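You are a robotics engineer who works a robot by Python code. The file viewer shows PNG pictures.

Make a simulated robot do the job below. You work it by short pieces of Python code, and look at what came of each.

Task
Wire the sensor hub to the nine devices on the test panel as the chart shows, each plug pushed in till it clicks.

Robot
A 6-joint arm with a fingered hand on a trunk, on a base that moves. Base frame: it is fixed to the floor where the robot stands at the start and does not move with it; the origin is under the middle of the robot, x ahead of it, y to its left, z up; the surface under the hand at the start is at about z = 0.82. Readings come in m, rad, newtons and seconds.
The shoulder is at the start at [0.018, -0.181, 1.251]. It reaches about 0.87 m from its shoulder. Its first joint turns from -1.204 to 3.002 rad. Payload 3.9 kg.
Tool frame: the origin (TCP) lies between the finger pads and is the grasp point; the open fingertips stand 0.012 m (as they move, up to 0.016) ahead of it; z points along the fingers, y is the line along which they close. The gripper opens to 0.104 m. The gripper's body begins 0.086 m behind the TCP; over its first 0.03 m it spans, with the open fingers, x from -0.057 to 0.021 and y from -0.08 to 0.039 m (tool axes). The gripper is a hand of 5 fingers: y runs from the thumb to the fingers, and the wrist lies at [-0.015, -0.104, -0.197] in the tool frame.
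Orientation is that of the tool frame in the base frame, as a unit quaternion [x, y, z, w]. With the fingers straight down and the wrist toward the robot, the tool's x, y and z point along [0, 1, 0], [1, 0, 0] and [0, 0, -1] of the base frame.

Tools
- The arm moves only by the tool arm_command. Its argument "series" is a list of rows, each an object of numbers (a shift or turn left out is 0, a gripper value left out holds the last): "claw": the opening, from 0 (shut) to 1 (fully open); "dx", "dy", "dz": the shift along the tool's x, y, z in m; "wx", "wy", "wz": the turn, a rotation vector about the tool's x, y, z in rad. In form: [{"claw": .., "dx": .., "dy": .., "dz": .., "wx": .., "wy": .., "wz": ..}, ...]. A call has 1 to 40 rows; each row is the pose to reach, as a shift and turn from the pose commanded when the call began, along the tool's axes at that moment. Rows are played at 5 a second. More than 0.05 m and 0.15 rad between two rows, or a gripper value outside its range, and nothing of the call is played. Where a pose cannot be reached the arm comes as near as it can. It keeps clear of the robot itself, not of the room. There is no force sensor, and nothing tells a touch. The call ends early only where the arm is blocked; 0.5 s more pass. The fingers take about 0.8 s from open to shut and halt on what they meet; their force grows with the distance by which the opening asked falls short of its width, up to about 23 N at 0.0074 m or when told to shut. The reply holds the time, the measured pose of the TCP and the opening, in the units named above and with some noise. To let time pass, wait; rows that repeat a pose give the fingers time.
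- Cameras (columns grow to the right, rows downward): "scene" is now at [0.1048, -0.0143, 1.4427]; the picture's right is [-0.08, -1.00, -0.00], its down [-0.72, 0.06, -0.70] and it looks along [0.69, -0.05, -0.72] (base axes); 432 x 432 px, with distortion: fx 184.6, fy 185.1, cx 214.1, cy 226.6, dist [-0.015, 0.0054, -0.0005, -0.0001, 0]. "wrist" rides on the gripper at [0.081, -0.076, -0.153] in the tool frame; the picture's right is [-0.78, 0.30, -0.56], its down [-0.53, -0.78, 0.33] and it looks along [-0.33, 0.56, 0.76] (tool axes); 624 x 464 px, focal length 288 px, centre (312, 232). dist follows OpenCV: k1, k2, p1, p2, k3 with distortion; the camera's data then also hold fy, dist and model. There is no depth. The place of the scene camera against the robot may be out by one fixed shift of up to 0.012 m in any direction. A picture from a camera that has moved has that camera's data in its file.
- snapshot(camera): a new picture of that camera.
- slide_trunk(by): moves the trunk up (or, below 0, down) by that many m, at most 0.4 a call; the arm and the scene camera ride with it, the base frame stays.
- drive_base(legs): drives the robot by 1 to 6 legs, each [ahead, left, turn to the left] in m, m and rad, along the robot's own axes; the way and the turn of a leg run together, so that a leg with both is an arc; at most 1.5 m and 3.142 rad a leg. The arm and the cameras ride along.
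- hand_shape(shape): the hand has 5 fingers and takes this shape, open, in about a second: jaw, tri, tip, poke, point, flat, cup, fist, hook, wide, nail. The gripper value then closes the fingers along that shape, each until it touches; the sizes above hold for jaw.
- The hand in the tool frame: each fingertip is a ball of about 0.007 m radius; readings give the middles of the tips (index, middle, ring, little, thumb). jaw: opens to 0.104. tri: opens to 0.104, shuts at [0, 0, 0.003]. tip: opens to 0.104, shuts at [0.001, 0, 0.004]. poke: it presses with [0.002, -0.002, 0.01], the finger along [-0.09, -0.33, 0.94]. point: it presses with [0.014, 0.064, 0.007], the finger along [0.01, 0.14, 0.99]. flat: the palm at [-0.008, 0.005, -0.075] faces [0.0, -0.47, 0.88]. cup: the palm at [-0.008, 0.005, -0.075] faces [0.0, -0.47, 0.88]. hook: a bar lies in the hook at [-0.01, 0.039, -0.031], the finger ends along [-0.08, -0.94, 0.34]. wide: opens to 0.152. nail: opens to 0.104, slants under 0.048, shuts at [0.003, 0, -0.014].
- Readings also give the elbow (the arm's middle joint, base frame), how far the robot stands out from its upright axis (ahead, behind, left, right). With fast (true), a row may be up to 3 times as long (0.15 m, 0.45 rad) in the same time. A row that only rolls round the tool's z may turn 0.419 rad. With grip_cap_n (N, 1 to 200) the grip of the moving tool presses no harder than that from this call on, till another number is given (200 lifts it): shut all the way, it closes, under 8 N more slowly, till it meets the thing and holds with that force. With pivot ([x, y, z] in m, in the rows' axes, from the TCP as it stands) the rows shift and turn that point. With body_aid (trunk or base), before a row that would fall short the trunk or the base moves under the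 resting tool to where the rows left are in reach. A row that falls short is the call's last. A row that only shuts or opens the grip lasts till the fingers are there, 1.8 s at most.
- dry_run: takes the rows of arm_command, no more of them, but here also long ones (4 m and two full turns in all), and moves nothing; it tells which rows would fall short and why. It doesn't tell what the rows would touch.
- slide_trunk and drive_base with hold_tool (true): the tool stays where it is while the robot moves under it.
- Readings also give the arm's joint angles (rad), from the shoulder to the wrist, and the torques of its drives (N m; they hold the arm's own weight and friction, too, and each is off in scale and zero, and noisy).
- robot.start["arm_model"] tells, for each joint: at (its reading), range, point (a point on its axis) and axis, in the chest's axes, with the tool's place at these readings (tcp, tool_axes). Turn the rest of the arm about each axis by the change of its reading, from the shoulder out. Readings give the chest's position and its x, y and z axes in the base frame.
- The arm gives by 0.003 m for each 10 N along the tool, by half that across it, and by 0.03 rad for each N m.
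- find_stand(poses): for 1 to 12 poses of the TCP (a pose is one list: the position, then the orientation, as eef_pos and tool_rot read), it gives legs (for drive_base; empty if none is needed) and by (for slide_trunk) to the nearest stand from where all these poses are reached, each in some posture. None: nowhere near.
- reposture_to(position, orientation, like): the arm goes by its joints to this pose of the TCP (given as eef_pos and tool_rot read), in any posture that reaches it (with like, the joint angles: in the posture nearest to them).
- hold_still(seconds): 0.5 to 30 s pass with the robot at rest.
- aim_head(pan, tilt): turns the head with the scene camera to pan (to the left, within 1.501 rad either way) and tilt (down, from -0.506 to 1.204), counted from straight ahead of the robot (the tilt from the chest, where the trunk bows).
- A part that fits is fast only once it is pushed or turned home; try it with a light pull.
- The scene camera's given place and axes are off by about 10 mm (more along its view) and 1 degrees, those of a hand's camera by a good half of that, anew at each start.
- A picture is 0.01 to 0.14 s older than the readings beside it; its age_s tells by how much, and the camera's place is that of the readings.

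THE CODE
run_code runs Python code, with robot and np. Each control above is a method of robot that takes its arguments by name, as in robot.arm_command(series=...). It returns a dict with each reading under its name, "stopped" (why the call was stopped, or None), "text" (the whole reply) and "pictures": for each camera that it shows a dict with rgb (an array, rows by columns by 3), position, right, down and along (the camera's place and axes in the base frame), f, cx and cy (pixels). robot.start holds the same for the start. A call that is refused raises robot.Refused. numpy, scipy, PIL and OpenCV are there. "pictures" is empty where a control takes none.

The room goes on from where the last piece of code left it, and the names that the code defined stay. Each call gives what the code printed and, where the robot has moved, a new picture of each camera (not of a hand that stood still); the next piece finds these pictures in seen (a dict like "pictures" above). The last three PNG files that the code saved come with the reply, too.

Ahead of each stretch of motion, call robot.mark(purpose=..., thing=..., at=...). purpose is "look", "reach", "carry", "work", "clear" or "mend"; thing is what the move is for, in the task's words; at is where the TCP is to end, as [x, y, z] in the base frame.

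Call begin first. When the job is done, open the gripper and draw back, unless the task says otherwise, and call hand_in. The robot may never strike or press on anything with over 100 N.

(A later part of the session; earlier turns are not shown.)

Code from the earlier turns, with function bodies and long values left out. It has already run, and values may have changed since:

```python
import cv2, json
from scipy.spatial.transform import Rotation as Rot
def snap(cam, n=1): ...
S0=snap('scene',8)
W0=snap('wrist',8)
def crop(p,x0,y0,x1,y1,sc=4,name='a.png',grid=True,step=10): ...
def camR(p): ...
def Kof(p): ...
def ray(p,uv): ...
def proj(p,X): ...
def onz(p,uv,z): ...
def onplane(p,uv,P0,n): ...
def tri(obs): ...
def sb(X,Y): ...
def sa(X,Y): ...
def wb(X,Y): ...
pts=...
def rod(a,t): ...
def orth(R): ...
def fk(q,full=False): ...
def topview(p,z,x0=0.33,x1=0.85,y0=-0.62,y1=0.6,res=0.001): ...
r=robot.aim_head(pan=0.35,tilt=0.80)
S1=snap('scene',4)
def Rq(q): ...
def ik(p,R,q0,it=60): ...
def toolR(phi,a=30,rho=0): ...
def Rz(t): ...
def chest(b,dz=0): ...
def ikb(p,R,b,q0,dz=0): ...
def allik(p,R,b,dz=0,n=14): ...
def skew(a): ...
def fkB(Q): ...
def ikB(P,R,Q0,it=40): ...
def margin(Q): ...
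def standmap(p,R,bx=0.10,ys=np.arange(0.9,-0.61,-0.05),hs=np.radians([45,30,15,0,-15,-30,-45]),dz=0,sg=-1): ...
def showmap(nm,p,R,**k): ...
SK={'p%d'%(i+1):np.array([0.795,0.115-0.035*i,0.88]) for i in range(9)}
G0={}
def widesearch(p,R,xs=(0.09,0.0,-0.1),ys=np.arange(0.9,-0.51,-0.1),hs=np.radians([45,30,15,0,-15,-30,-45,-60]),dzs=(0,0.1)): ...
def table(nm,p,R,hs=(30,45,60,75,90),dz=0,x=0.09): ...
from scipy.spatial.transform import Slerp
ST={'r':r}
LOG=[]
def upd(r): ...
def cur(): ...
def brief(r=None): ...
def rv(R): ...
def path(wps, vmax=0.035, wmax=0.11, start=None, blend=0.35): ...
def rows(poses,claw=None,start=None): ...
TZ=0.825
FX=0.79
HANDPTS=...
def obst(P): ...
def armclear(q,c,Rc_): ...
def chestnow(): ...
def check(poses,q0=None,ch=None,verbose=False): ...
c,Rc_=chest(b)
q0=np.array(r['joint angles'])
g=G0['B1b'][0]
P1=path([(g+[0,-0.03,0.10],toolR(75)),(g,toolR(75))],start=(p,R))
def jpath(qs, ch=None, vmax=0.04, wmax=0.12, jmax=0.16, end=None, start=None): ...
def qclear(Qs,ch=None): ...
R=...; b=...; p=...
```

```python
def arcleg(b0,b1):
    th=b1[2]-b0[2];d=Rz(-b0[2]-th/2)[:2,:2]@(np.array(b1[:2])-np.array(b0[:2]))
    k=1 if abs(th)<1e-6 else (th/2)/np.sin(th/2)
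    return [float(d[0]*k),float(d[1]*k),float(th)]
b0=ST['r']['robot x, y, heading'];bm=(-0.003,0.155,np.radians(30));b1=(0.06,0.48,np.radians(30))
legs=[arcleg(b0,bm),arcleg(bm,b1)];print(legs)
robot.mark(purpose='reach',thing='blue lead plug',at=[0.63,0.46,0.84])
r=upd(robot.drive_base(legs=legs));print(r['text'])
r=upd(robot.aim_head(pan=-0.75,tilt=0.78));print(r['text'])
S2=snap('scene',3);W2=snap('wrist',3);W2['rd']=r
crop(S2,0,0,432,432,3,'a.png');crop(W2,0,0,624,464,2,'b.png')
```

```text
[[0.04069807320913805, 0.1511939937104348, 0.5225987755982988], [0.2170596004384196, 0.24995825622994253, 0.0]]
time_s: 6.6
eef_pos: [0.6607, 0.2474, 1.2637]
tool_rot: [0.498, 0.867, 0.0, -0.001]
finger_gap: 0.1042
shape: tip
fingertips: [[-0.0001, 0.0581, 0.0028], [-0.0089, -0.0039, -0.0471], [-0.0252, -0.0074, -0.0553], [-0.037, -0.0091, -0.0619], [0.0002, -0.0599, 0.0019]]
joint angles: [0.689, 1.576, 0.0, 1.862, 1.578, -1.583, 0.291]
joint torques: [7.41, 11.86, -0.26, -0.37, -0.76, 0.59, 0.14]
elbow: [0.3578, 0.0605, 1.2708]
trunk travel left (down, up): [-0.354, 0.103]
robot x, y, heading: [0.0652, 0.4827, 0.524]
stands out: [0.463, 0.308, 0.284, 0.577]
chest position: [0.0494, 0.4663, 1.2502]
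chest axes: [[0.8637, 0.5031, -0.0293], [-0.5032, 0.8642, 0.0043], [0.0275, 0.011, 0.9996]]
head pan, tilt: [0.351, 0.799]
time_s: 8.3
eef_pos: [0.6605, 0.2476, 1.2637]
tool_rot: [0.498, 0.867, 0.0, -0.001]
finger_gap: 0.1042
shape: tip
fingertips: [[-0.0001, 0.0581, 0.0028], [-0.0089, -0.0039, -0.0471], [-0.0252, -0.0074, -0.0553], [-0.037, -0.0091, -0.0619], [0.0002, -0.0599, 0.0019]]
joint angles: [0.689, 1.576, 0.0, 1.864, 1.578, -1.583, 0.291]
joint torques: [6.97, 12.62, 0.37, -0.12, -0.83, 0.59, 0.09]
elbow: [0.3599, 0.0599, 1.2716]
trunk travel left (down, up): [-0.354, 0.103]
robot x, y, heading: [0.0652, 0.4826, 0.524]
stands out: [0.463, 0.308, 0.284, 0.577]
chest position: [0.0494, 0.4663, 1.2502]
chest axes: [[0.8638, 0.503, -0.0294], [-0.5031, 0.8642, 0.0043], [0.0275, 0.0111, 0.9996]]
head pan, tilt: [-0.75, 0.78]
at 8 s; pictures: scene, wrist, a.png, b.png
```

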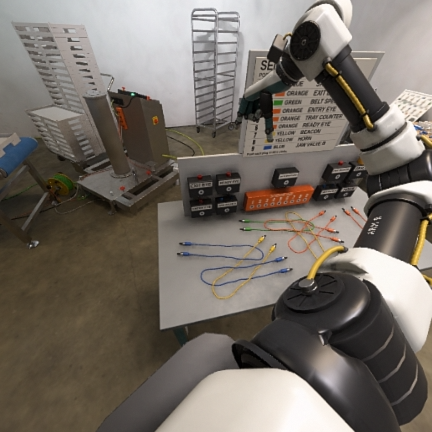

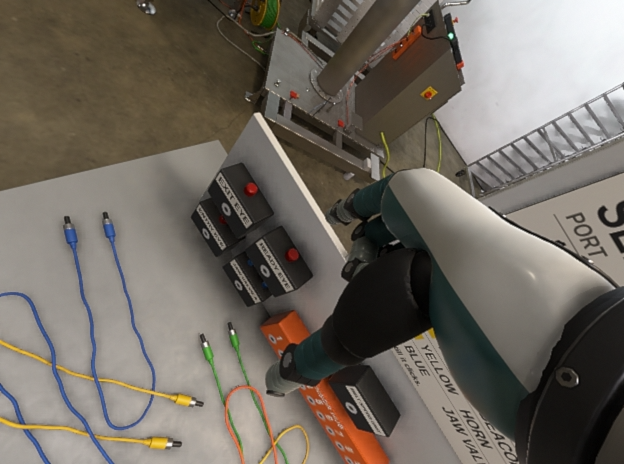

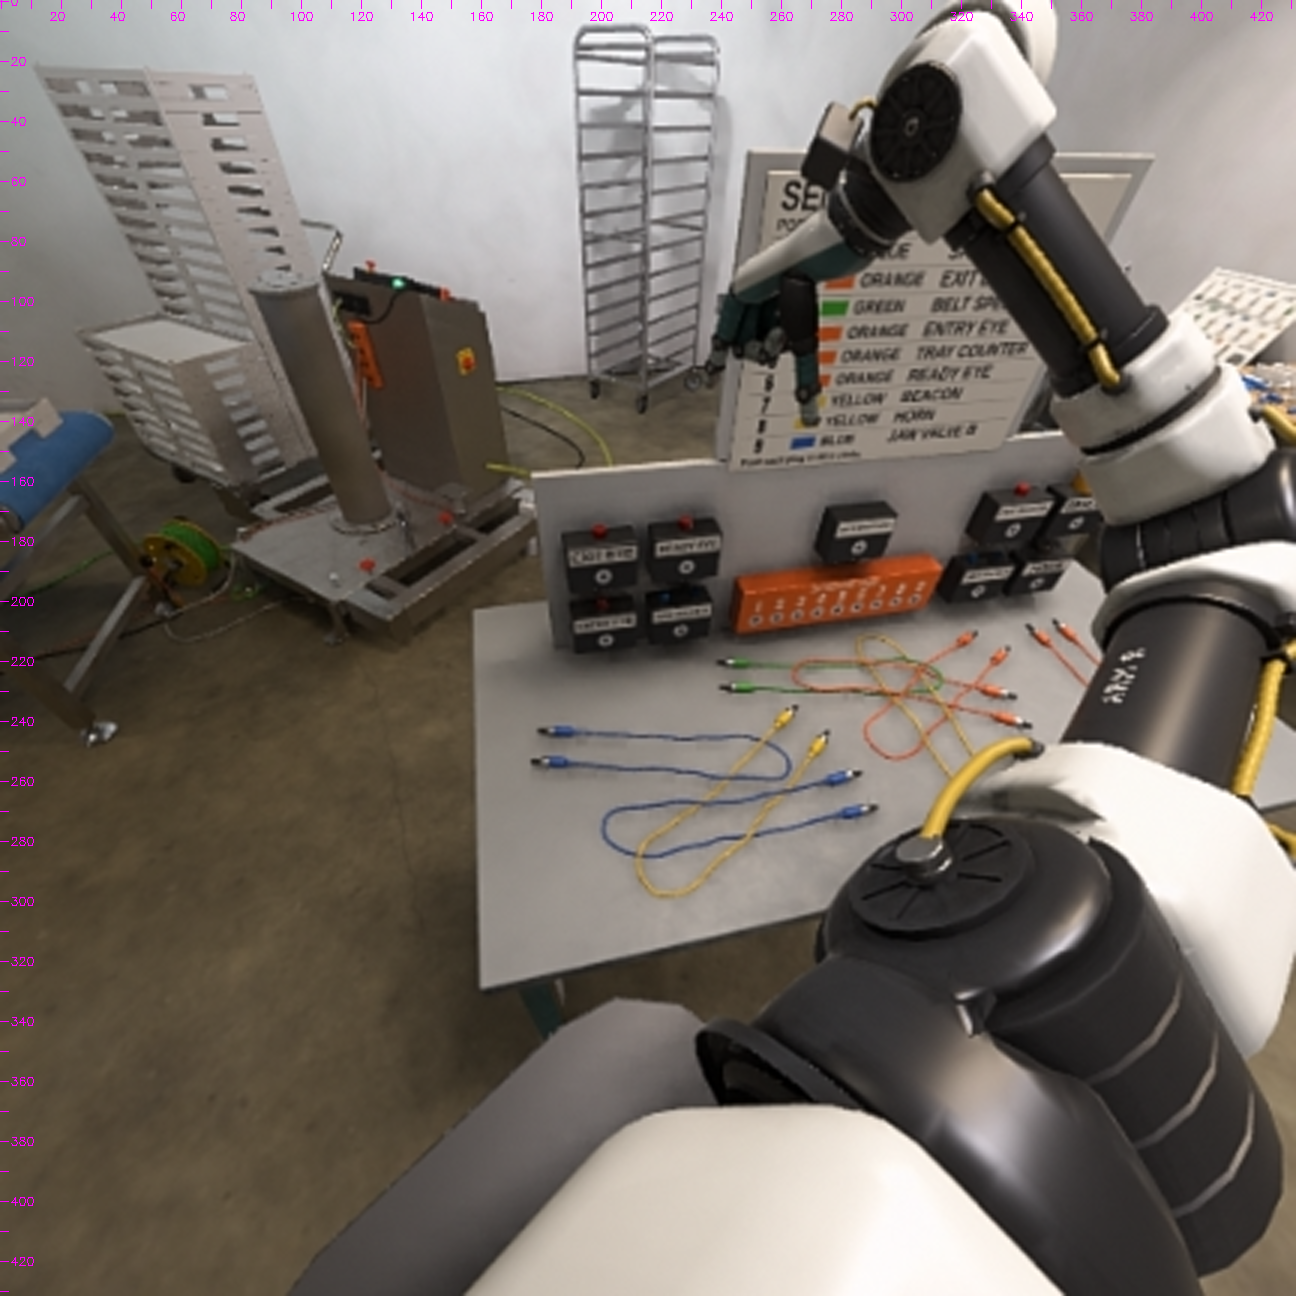

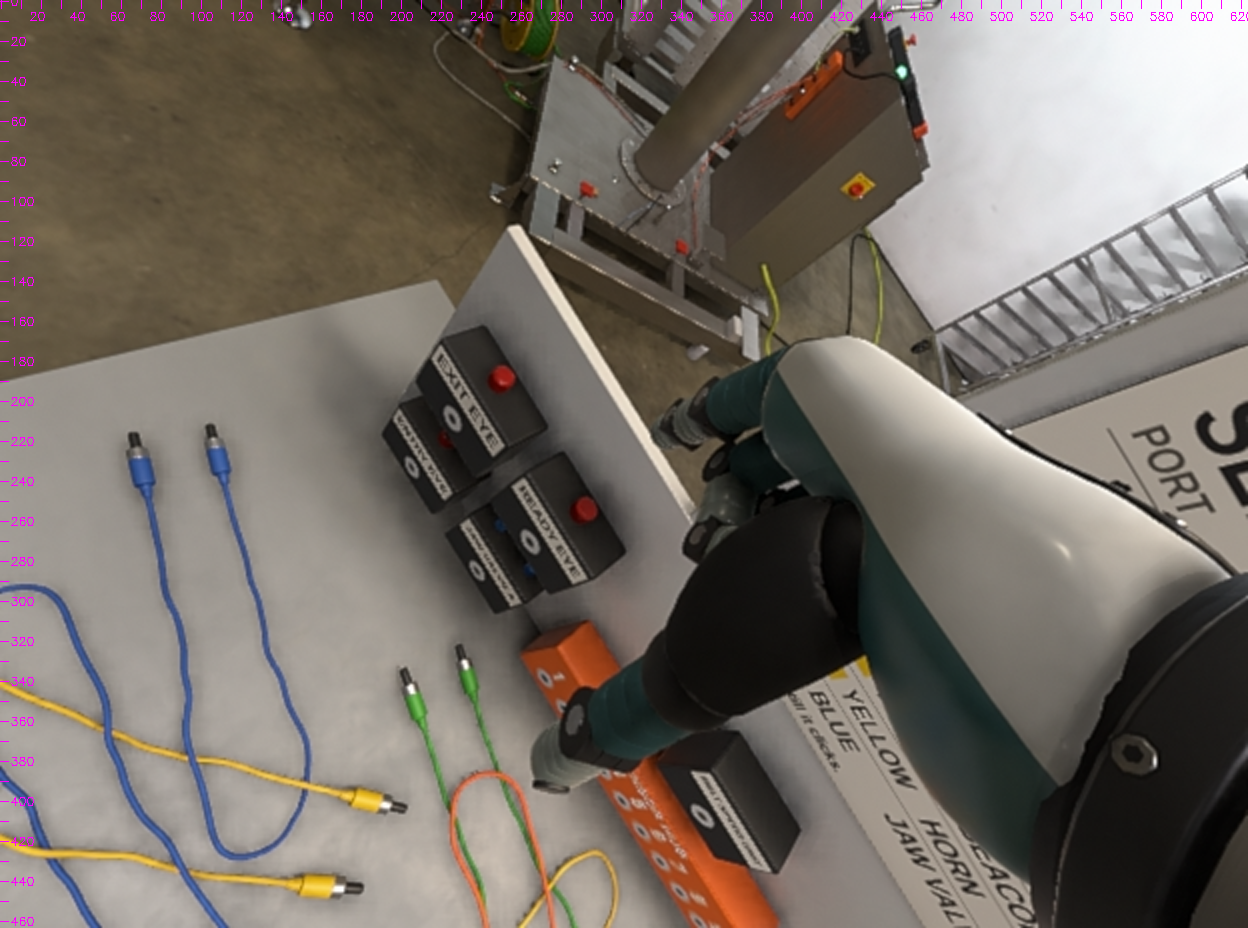

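```python
print(proj(W2,list(SK.values())))
crop(W2,185,160,325,310,8,'a.png');crop(W2,50,205,130,255,14,'b.png');crop(W2,190,310,370,464,7,'c.png')
Rt=Rq(r['tool_rot']);print(Rt.T@(W2['position']-r['eef_pos']),(Rt.T@camR(W2)).T)
```

```text
[[283.0677 344.0478]
 [292.3949 359.1635]
 [301.7124 374.2633]
 [311.02   389.3472]
 [320.3178 404.4153]
 [329.606  419.4676]
 [338.8843 434.5041]
 [348.153  449.5249]
 [357.4119 464.5299]
 [241.0641 219.2381]
 [277.8203 278.9224]
 [219.3817 240.8383]
 [250.4789 291.2345]
 [360.2824 412.8232]
 [441.9819 545.4858]
 [477.9134 603.831 ]
 [389.6103 516.7105]
 [420.1165 566.1488]]
[ 0.0803 -0.0776 -0.1514] [[-0.776   0.2935 -0.5582]
 [-0.5339 -0.7768  0.3338]
 [-0.3357  0.5571  0.7595]]
at 8 s; pictures: a.png, b.png, c.png
```

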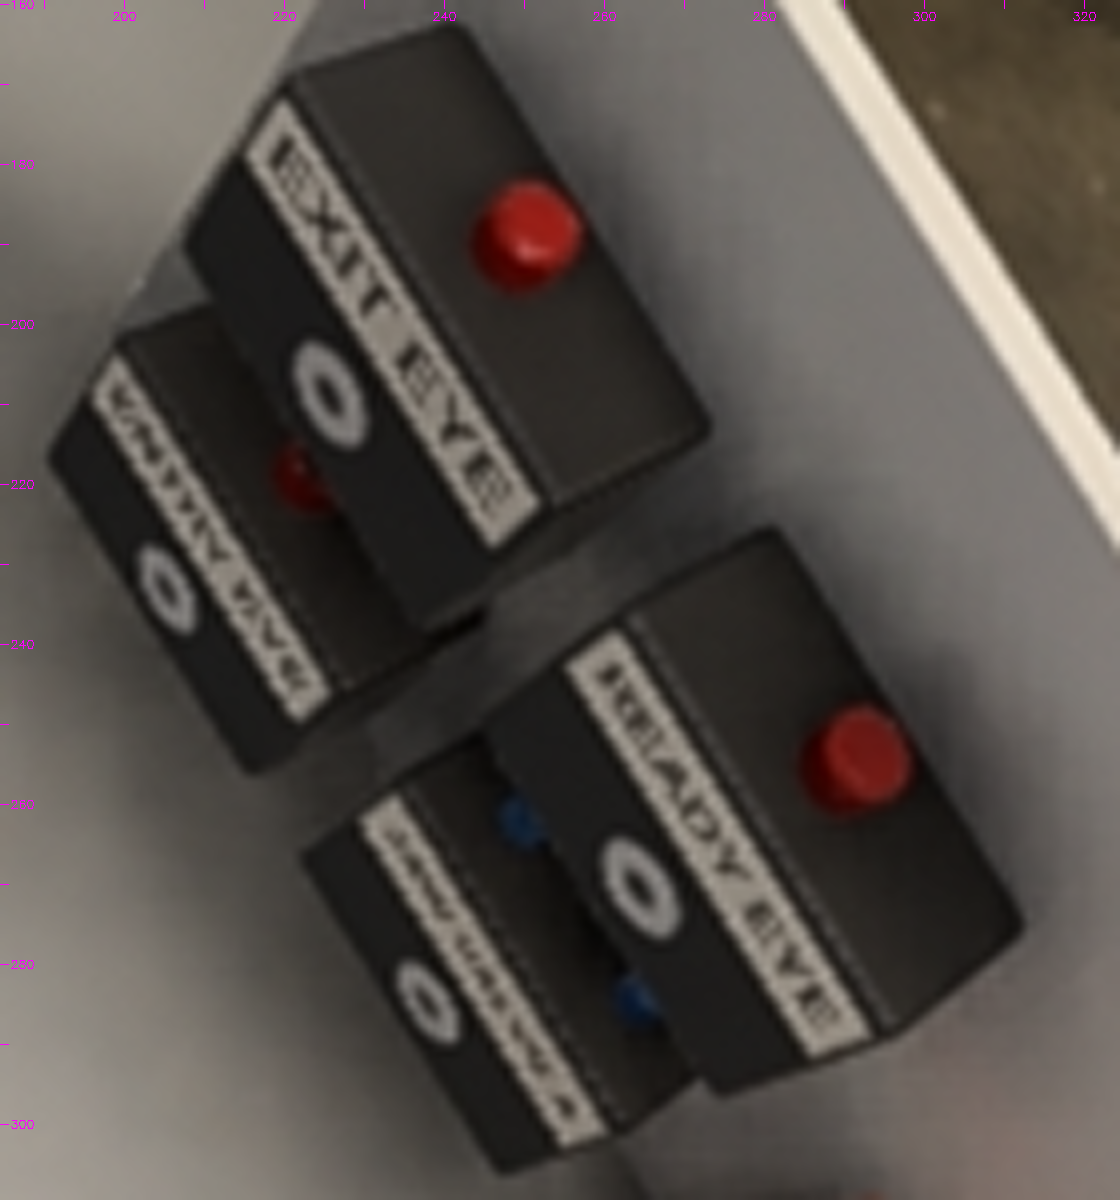

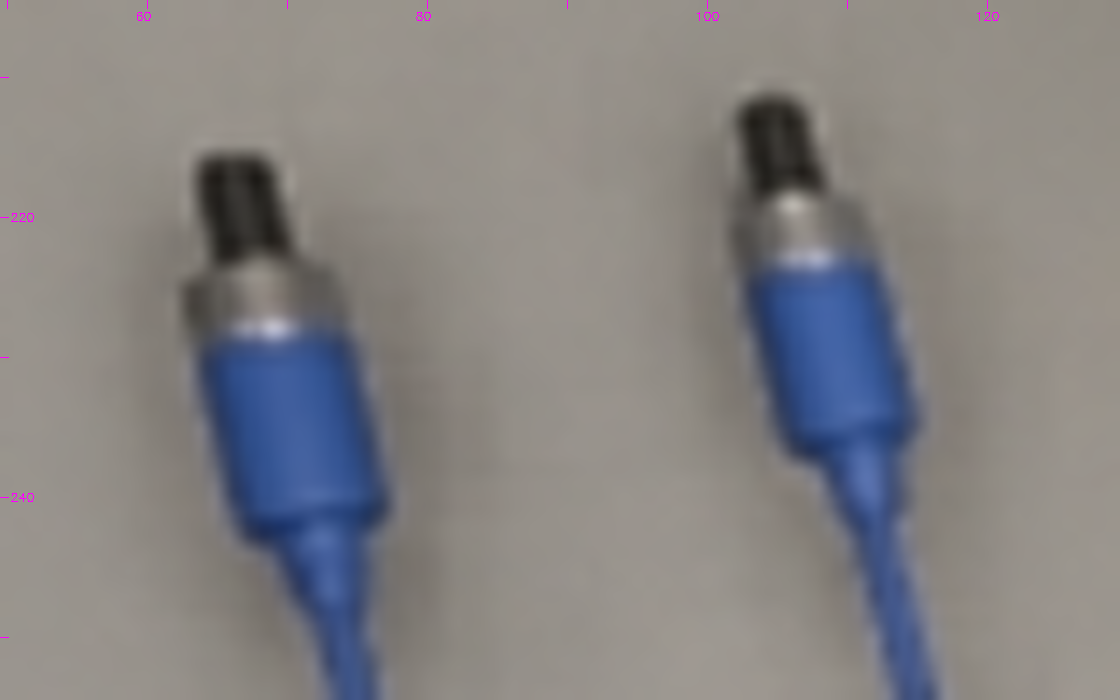

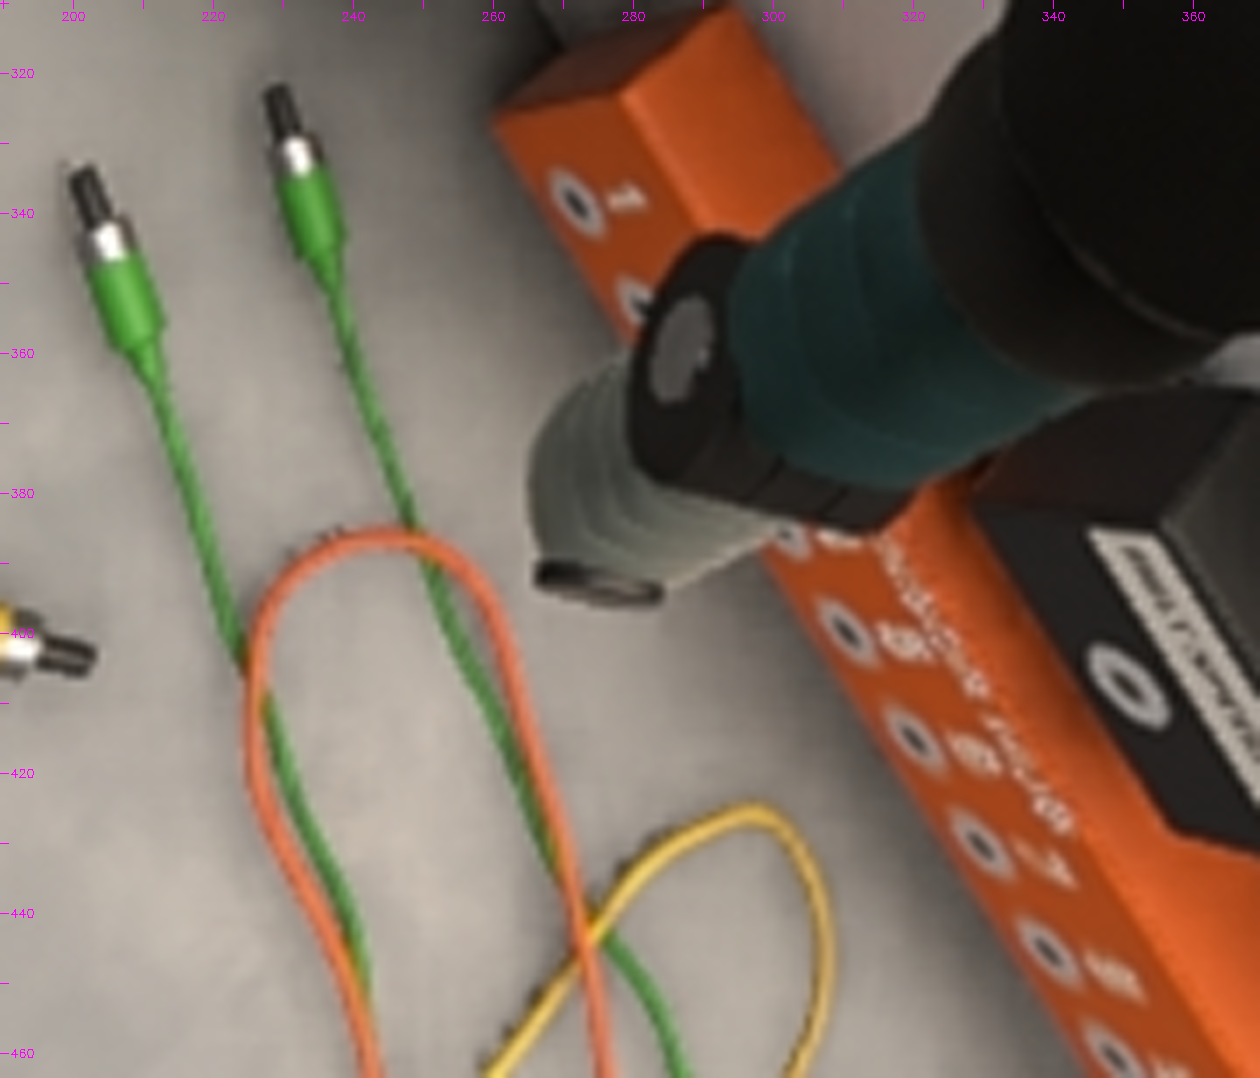

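```python
from scipy.optimize import least_squares, minimize
from scipy.special import erf
def rays(p,U,V):
    pts=np.stack([U,V],-1).reshape(-1,1,2).astype(float)
    n=cv2.undistortPoints(pts,Kof(p),np.array(p.get('dist',np.zeros(5)),float)).reshape(-1,2)
    v=np.c_[n,np.ones(len(n))]@camR(p).T; return v.reshape(U.shape+(3,))
RIN,ROUT=0.0044,0.0105
def ringfit(p,uv,X0,free=False,mask=None,nrm=np.array([1.,0,0]),sig=0.6,show=False):
    C=onplane(p,uv,[X0,0,0] if np.isscalar(X0) else X0,nrm);e1=np.cross([0,0,1.],nrm);e2=np.array([0,0,1.])
    ang=np.linspace(0,2*np.pi,24);bb=proj(p,C+0.016*(np.outer(np.cos(ang),e1)+np.outer(np.sin(ang),e2)))
    H,W=p['rgb'].shape[:2];x0,y0=np.maximum(np.floor(bb.min(0))-2,0).astype(int);x1,y1=np.minimum(np.ceil(bb.max(0))+3,[W,H]).astype(int)
    if x1-x0<4 or y1-y0<4: return None
    ss=4;U,V=np.meshgrid((np.arange(x0*ss,x1*ss)+0.5)/ss-0.5,(np.arange(y0*ss,y1*ss)+0.5)/ss-0.5)
    v=rays(p,U,V);X=p['position']+v*(((C-p['position'])@nrm)/(v@nrm))[...,None]-C;a=X@e1;b=X@e2
    im=p['rgb'][y0:y1,x0:x1].astype(float);dn=lambda z:cv2.resize(z,(x1-x0,y1-y0),interpolation=cv2.INTER_AREA)
    c0=np.zeros(2)
    for rep in range(2):
        rr=np.hypot(dn(a)-c0[0],dn(b)-c0[1]);m=cv2.dilate((rr<ROUT+0.0012).astype(np.uint8),np.ones((3,3),np.uint8))>0
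        if mask is not None: m&=mask[y0:y1,x0:x1]
        if m.sum()<12: return None
        def model(x):
            ri,ro=(x[2]*1e-3,x[3]*1e-3) if free else (RIN,ROUT)
            rho=np.hypot(a-x[0]*1e-3,b-x[1]*1e-3);g=np.hypot(*np.gradient(rho))+1e-9
            A=[dn(cv2.GaussianBlur(np.clip(0.5+(r_-rho)/g,0,1),(0,0),sig*ss)) for r_ in(ri,ro)]
            A=np.stack([A[0],A[1]-A[0],1-A[1]],-1);co=np.linalg.lstsq(A[m],im[m],rcond=None)[0];return A@co,co
        f=lambda x:(model(x)[0][m]-im[m]).ravel()
        s=least_squares(f,list(c0*1e3)+([RIN*1e3,ROUT*1e3] if free else []),loss='soft_l1',f_scale=10,diff_step=None,x_scale=1.0);c0=s.x[:2]*1e-3
    Cc=C+c0[0]*e1+c0[1]*e2;mo,co=model(s.x)
    return dict(uv=proj(p,Cc),x=s.x,rms=np.sqrt(np.mean(s.fun**2)),con=co[1].mean()-co[0].mean(),n=m.sum(),vis=np.hstack([im*m[...,None],np.clip(mo,0,255)*m[...,None]]).astype(np.uint8))
VIEWS={}
def addview(name,p,cam,init,rd=None,free=False):
    ob={}
    for k,uv in init.items():
        f=ringfit(p,uv,0.785,free=free)
        if f is None: continue
        ob[k]=f['uv'];print(name,k,f['uv'].round(2),(f['uv']-uv).round(1),f['x'][2:].round(2),round(f['rms'],1),round(f['con']))
    VIEWS[name]=dict(p=p,cam=cam,ob=ob,rd=rd)
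W0['rd']=robot.start
addview('W0',W0,'w',{k:pts[k][1] for k in['p5','p6','p7','p8','p9','tray','beacon','jvb','horn']},robot.start,free=True)
addview('W2',W2,'w',{'exit':(225.8,208.8),'entry':(205.4,233),'ready':(264.6,270.5),'jva':(237.8,284.7),'p1':(272,338.5),'p5':(310.3,399.7),'p6':(320,415),'p7':(329.5,430),'p8':(338.7,445),'belt':(350.8,407.3)},r,free=True)
```

```text
W0 p5 [54.97 16.8 ] [-0.  0.] [ 4.33 11.07] 7.4 114
W0 p6 [75.18 31.43] [ 0.2 -0.1] [ 4.31 11.13] 7.4 121
W0 p7 [94.48 45.4 ] [ 0.2 -0.1] [ 4.47 11.07] 6.8 119
W0 p8 [113.01  58.79] [0.  0.3] [ 4.35 11.14] 7.3 122
W0 p9 [130.77  71.63] [0.  0.4] [ 4.43 11.05] 6.9 119
W0 tray [202.31  71.36] [0.1 0.4] [ 4.33 11.26] 6.0 135
W0 beacon [255.85 113.72] [0.1 0.2] [ 4.44 11.28] 5.5 126
W0 jvb [187.47 112.58] [-0.   0.1] [ 4.47 11.32] 8.4 136
W0 horn [234.73 146.75] [0.2 0.3] [ 4.51 11.49] 7.3 138
W2 exit [225.75 208.94] [-0.1  0.1] [ 4.69 11.61] 6.0 96
W2 entry [205.42 233.2 ] [0.  0.2] [ 4.8  11.72] 7.1 102
W2 ready [264.53 270.58] [-0.1  0.1] [ 4.61 11.51] 6.4 102
W2 jva [238.02 284.89] [0.2 0.2] [ 5.22 11.57] 7.1 94
W2 p1 [271.92 338.68] [-0.1  0.2] [ 4.56 10.98] 7.5 95
W2 p5 [310.57 399.91] [0.3 0.2] [ 4.42 10.97] 9.2 102
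W2 p6 [320.2  415.18] [0.2 0.2] [ 4.5  10.94] 7.8 86
W2 p7 [329.71 430.28] [0.2 0.3] [ 4.29 11.13] 6.8 93
W2 p8 [339.37 445.55] [0.7 0.6] [ 4.47 10.89] 7.1 91
W2 belt [350.64 407.54] [-0.2  0.2] [ 4.6  11.32] 7.6 111
at 8 s; pictures: none, as the robot has not moved
```

```python
import io,contextlib
ROUT=0.011;RIN=0.0044
def quiet(f,*a,**k):
    with contextlib.redirect_stdout(io.StringIO()): return f(*a,**k)
i0={k:pts[k][0] for k in['p5','p6','p7','p8','p9','tray','beacon','jvb','horn']}
i0.update({'exit':sa(308,343),'ready':sa(562,331),'entry':sa(396,532),'jva':sa(624,522),'belt':sa(1120,307),'p1':sa(860,508),'p2':sa(927,505),'p3':sa(993,502),'p4':sa(1060,500)})
quiet(addview,'S0',S0,'s',i0,robot.start)
c3=lambda X,Y:(X/3-.5,Y/3-.5)
quiet(addview,'S1',S1,'s',{'exit':c3(598,508),'ready':c3(671,522),'entry':c3(603,571),'jva':c3(669,585),'belt':c3(854,558),'p1':c3(743,603),'p5':c3(833,623),'p9':c3(931,645),'tray':c3(1070,600),'jvb':c3(1024,665),'beacon':c3(1178,622),'horn':c3(1118,686)},robot.start)
quiet(addview,'S2',S2,'s',{'exit':c3(603,576),'ready':c3(686,566),'entry':c3(605,639),'jva':c3(681,630),'belt':c3(859,547),'p1':c3(756,620),'p5':c3(838,608),'p9':c3(916,597),'tray':c3(1013,529),'jvb':c3(978,590),'beacon':c3(1076,522),'horn':c3(1037,582)},r)
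def layout(L):
    x,y,z,yaw,pitch,d1,d2,dz,zb,dxd=L
    o={'p%d'%(i+1):(0,(4-i)*pitch,0) for i in range(9)}
    o.update(jva=(dxd,d1,0),entry=(dxd,d2,0),ready=(dxd,d1,dz),exit=(dxd,d2,dz),jvb=(dxd,-d1,0),horn=(dxd,-d2,0),tray=(dxd,-d1,dz),beacon=(dxd,-d2,dz),belt=(dxd,0,zb))
    return {k:np.array([x,y,z])+Rz(yaw)@np.array(v) for k,v in o.items()}
def corr(p,e):
    q=dict(p);R=camR(p);q['position']=p['position']+R@e[:3];R=R@Rot.from_rotvec(e[3:6]).as_matrix()
    q['right'],q['down'],q['along']=R.T;return q
CAL=dict(w=np.zeros(6),s=np.zeros(6),sh=np.zeros(3),L=np.array([0.785,-0.025,0.885,0,0.035,0.26,0.375,0.115,0.115,0]))
def calp(p,cam=None,C=None):
    C=C or CAL;cam=cam or('s' if 'dist' in p else 'w');q=corr(p,C[cam])
    if cam=='s' and 'hd' in p: q['position']=q['position']+Rz(p['hd'])@C['sh']
    return q
S0['hd']=0;S1['hd']=0;S2['hd']=0.524
def BA(names=None,sv=(0.0005,0.001),verbose=True):
    names=names or list(VIEWS);n=len(names)
    def unpack(x): return dict(w=x[:6],s=x[6:12],sh=x[12:15],L=x[15:25]),x[25:].reshape(n,6)
    def res(x,det=False):
        C,E=unpack(x);SKs=layout(C['L']);out=[];D={}
        for nm,e in zip(names,E):
            V=VIEWS[nm];q=corr(calp(V['p'],V['cam'],C),e);ks=list(V['ob'])
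            if not ks: continue
            d=proj(q,[SKs[k] for k in ks]).reshape(-1,2)-np.array([V['ob'][k] for k in ks]);D[nm]=d
            out.append(d.ravel()/(0.15 if V['cam']=='w' else 0.15))
        out+=[C['w'][:3]/0.005,C['w'][3:]/0.01,C['s'][:3]/0.01,C['s'][3:]/0.017,C['sh']/0.006,(E[:,:3]/sv[0]).ravel(),(E[:,3:]/sv[1]).ravel(),[C['L'][9]/0.003]]
        return D if det else np.concatenate(out)
    x0=np.r_[CAL['w'],CAL['s'],CAL['sh'],CAL['L'],np.zeros(6*n)]
    s=least_squares(res,x0,x_scale=0.001,loss='soft_l1',f_scale=2.0)
    C,E=unpack(s.x);CAL.update(C);SK.update(layout(C['L']))
    sd=np.sqrt(np.diag(np.linalg.inv(s.jac.T@s.jac)))
    if verbose:
        print('w',C['w']*1e3,sd[:6]*1e3);print('s',C['s']*1e3,'sh',C['sh']*1e3);print('L',C['L'],sd[15:25]*1e3)
        for (nm,d),e in zip(res(s.x,True).items(),E): print(nm,len(d),'rms',np.sqrt((d**2).mean()).round(2),(e*1e3).round(1))
    return s
BA();
```

```text
w [ 1.2753  2.8002  0.6337  6.0976  4.2046 -2.7502] [4.4931 4.4582 4.5709 2.3632 1.8436 2.5966]
s [  2.4271   4.1478 -14.1267 -10.8568 -10.552  -16.3296] sh [0.6857 2.8048 0.9875]
L [ 0.7929 -0.0122  0.8677  0.0138  0.0361  0.2704  0.3906  0.1201  0.1203 -0.    ] [5.4316 5.192  5.0854 3.3741 0.1275 0.9216 1.3371 0.4785 0.5479 0.2105]
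W0 9 rms 0.03 [ 0.1 -0.2 -0.1  0.5  0.4  0. ]
W2 10 rms 0.04 [-0.1  0.2  0.1 -0.5 -0.3 -0.1]
S0 18 rms 0.04 [ 0.2  0.2 -0.3 -0.4  0.6 -0.1]
S1 12 rms 0.04 [-0.  -0.   0.3  0.  -0.5  0. ]
S2 12 rms 0.05 [-0.1 -0.1 -0.   0.3 -0.1 -0. ]
at 8 s; pictures: none, as the robot has not moved
```

```python
cW2,cS0,cS2,cW0=calp(W2),calp(S0),calp(S2),calp(W0)
w14=lambda X,Y:(50+X/14-.5,205+Y/14-.5)
print(tri([(cW2,w14(232,160)),(cS0,sa(46,850)),(cS2,c3(531,762))]))
print(tri([(cW2,w14(770,102)),(cS0,sa(112,768)),(cS2,c3(538,731))]))
for k in['o1tip','o2tip','o3tip','o5','o7','tcorner']: print(k,tri([(cS0,pts[k][0]),(cW0,pts[k][1])]))
print('corner',tri([(cS0,(32,310)),(cS2,c3(482,990))]),tri([(cS0,(97,196)),(cS2,c3(473,609)),(cW2,(218.5,140))]))
print('panel top',tri([(cS0,(85,153.7)),(cS2,c3(531,473)),(cW2,(254,113))]))
print('chart',tri([(cS0,(119.3,50.3)),(cS2,c3(748,152))]))
print('exit box back top',tri([(cS0,sa(405,203)),(cW2,(185+712/8,160+428/8)),(cS2,c3(634,527))]))
print('grey',tri([(cS0,(269.8,353.3)),(dict(calp(S1)),(311,386.8))]))
A=onz(cW2,w14(232,160),0.826);B=onz(cW2,w14(312,510),0.826);print(A,B,np.linalg.norm(A-B),np.degrees(np.arctan2(*(A-B)[1::-1])))
d=(A-B)/np.linalg.norm(A-B);g=B+0.012*d;phi=np.degrees(np.arctan2(d[1],d[0]))
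c,Rc_=chestnow();qn=np.array(ST['r']['joint angles'])
hp=(g+[0,0,0.11]-0.02*d,toolR(phi));qh,ok=ik(Rc_.T@(hp[0]-c),Rc_.T@hp[1],[-0.1,0.6,0,2.2,0.2,-1.3,1.3]);print(qh,ok)
PP,Qs=jpath([qn,qh],end=hp)
for (p_,R_),q_ in zip(PP,Qs): print(p_.round(3),q_.round(2),np.round(armclear(q_,c,Rc_),3))
print(robot.dry_run(series=rows(PP))['text'])
```

```text
(array([0.6136, 0.5109, 0.8251]), [array([-0.7,  0.1]), array([0.3, 0.3]), array([-0.2, -0.4])])
(array([0.6646, 0.4979, 0.826 ]), [array([-1.2, -0. ]), array([0.5, 0.1]), array([-0.3, -0.4])])
o1tip (array([ 0.4767, -0.2139,  0.8241]), [array([0.2, 0.3]), array([ 0.1, -0.8])])
o2tip (array([ 0.4285, -0.2374,  0.8248]), [array([0.2, 0.3]), array([ 0.2, -0.9])])
o3tip (array([ 0.7398, -0.3632,  0.826 ]), [array([0., 0.]), array([ 0. , -0.1])])
o5 (array([ 0.7375, -0.26  ,  0.8267]), [array([0. , 0.1]), array([ 0.1, -0.3])])
o7 (array([ 0.5932, -0.2309,  0.8251]), [array([0.1, 0.3]), array([ 0.1, -0.7])])
tcorner (array([ 0.9766, -0.6076,  0.8185]), [array([0. , 0.1]), array([ 0. , -0.1])])
corner (array([0.3446, 0.5792, 0.8159]), [array([-0.4,  0.8]), array([ 0.1, -0.9])]) (array([0.9635, 0.5893, 0.8192]), [array([0.2, 0.1]), array([ 0.1, -0.1]), array([-0.3, -0.6])])
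panel top (array([0.834 , 0.4574, 1.1198]), [array([-0.5, -0. ]), array([0.3, 0.5]), array([ 1.4, -0.3])])
chart (array([0.8445, 0.2168, 1.4161]), [array([-0., -0.]), array([-0.,  0.])])
exit box back top (array([0.8309, 0.3284, 1.0355]), [array([-0. ,  0.1]), array([-0.1,  1.1]), array([-0.4, -0.3])])
grey (array([ 0.1512, -0.1233,  1.0334]), [array([-0. , -0.1]), array([0. , 0.1])])
[0.6145 0.5103 0.826 ] [0.6032 0.4665 0.826 ] 0.04516323052507304 75.59499459375654
[-0.0191  0.343   0.      2.2523  0.0918 -1.4132  1.14  ] True
[0.668 0.256 1.249] [ 0.67  1.54  0.    1.88  1.53 -1.58  0.32] [0.188 0.101]
[0.68  0.274 1.219] [ 0.62  1.45  0.    1.9   1.43 -1.57  0.38] [0.176 0.089]
[0.689 0.293 1.188] [ 0.57  1.37  0.    1.93  1.33 -1.55  0.43] [0.167 0.082]
[0.695 0.313 1.157] [ 0.52  1.28  0.    1.96  1.22 -1.54  0.49] [0.162 0.081]
[0.697 0.334 1.126] [ 0.47  1.19  0.    1.98  1.12 -1.53  0.56] [0.162 0.079]
[0.696 0.354 1.095] [ 0.41  1.1   0.    2.01  1.   -1.52  0.62] [0.168 0.075]
[0.691 0.376 1.065] [ 0.36  1.    0.    2.05  0.88 -1.5   0.69] [0.178 0.06 ]
[0.683 0.397 1.035] [ 0.3   0.89  0.    2.08  0.76 -1.49  0.76] [0.173 0.062]
[0.67  0.417 1.007] [ 0.23  0.78  0.    2.12  0.62 -1.47  0.84] [0.14  0.075]
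[0.654 0.434 0.982] [ 0.16  0.66  0.    2.15  0.47 -1.46  0.92] [0.113 0.093]
[0.637 0.447 0.963] [ 0.1   0.55  0.    2.19  0.34 -1.44  1.  ] [0.099 0.112]
[0.62  0.455 0.948] [ 0.04  0.45  0.    2.22  0.22 -1.43  1.07] [0.097 0.131]
[0.607 0.458 0.939] [-0.    0.38  0.    2.24  0.13 -1.42  1.12] [0.103 0.122]
[0.601 0.459 0.936] [-0.02  0.34  0.    2.25  0.09 -1.41  1.14] [0.101 0.117]
every row is in reach
fingertips at the last pose, as now bent (base frame): [[0.658, 0.446, 0.936], [0.59, 0.43, 0.974], [0.583, 0.414, 0.973], [0.577, 0.401, 0.973], [0.544, 0.475, 0.936]]
at 8 s; pictures: scene, wrist
```

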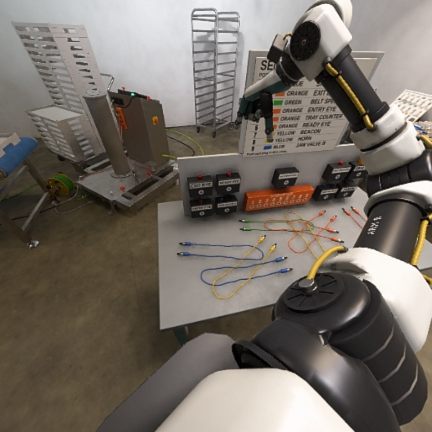

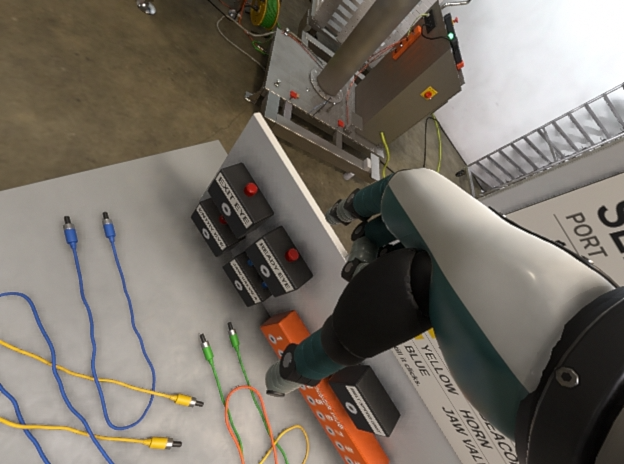

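```python
TZ=0.818;FX=0.785
def go(poses,claw=None,**k):
    rw=rows(poses,claw);r=upd(robot.arm_command(series=rw,**k))
    p,R=cur();e=poses[-1][0]-p
    print('go n=%d err mm'%len(rw),(e*1e3).round(1),'rot',(rv(R.T@poses[-1][1])*1e3).round(0),end=' ');brief(r)
    if r['stopped']: print(r['text'])
    return r
def wsnap(n=2):
    W=snap('wrist',n);W['rd']=ST['r'];return W
def ssnap(n=2):
    S=snap('scene',n);S['rd']=ST['r'];S['hd']=ST['r']['robot x, y, heading'][2];return S
robot.mark(purpose='reach',thing='blue lead plug',at=g.tolist())
r=go(PP[:8],claw=np.linspace(0.9,0.32,8))
W3=wsnap(3);print(r['fingertips'])
PP2,Qs=jpath([r['joint angles'],qh],end=hp)
r=go(PP2,claw=0.32);W4=wsnap(3);S4=ssnap();print(r['text'])
crop(W3,0,0,624,464,2,'a.png');crop(W4,0,0,624,464,2,'b.png');crop(S4,140,120,340,320,6,'c.png')
```

```text
go n=8 err mm [ 1.2 -1.7 -3.5] rot [ 2. -4. -4.] t 11.2 stop None p [0.6816, 0.3983, 1.0386] gap 0.0335 q [0.311, 0.885, 0.0, 2.093, 0.752, -1.513, 0.77] base [0.0652, 0.4827, 0.524]
[[-0.0003, 0.0245, 0.0043], [-0.0089, -0.0039, -0.0471], [-0.0252, -0.0074, -0.0553], [-0.0378, -0.0086, -0.0604], [-0.0003, -0.0252, 0.0032]]
go n=7 err mm [-0.9  2.4  2.5] rot [2. 6. 2.] t 13.3 stop None p [0.6021, 0.4564, 0.9335] gap 0.0335 q [-0.021, 0.346, 0.0, 2.257, 0.087, -1.415, 1.136] base [0.0652, 0.4826, 0.524]
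time_s: 13.3
eef_pos: [0.6021, 0.4564, 0.9335]
tool_rot: [0.763, 0.593, 0.203, -0.156]
finger_gap: 0.0335
shape: tip
fingertips: [[-0.0003, 0.0245, 0.0043], [-0.0089, -0.0039, -0.0471], [-0.0252, -0.0074, -0.0553], [-0.0378, -0.0086, -0.0604], [-0.0003, -0.0252, 0.0032]]
joint angles: [-0.021, 0.346, 0.0, 2.257, 0.087, -1.415, 1.136]
joint torques: [7.11, 5.37, 0.31, 5.37, -0.81, 0.63, 0.06]
elbow: [0.2421, 0.2446, 0.9377]
joints allow a turn about the tool's z of: [0.698, -1.222]
trunk travel left (down, up): [-0.354, 0.103]
robot x, y, heading: [0.0652, 0.4826, 0.524]
stands out: [0.482, 0.308, 0.284, 0.378]
chest position: [0.0486, 0.4686, 1.2499]
chest axes: [[0.8638, 0.503, -0.03], [-0.5031, 0.8642, 0.0027], [0.0273, 0.0127, 0.9995]]
head pan, tilt: [-0.75, 0.78]
at 13 s; pictures: scene, wrist, a.png, b.png, c.png
```

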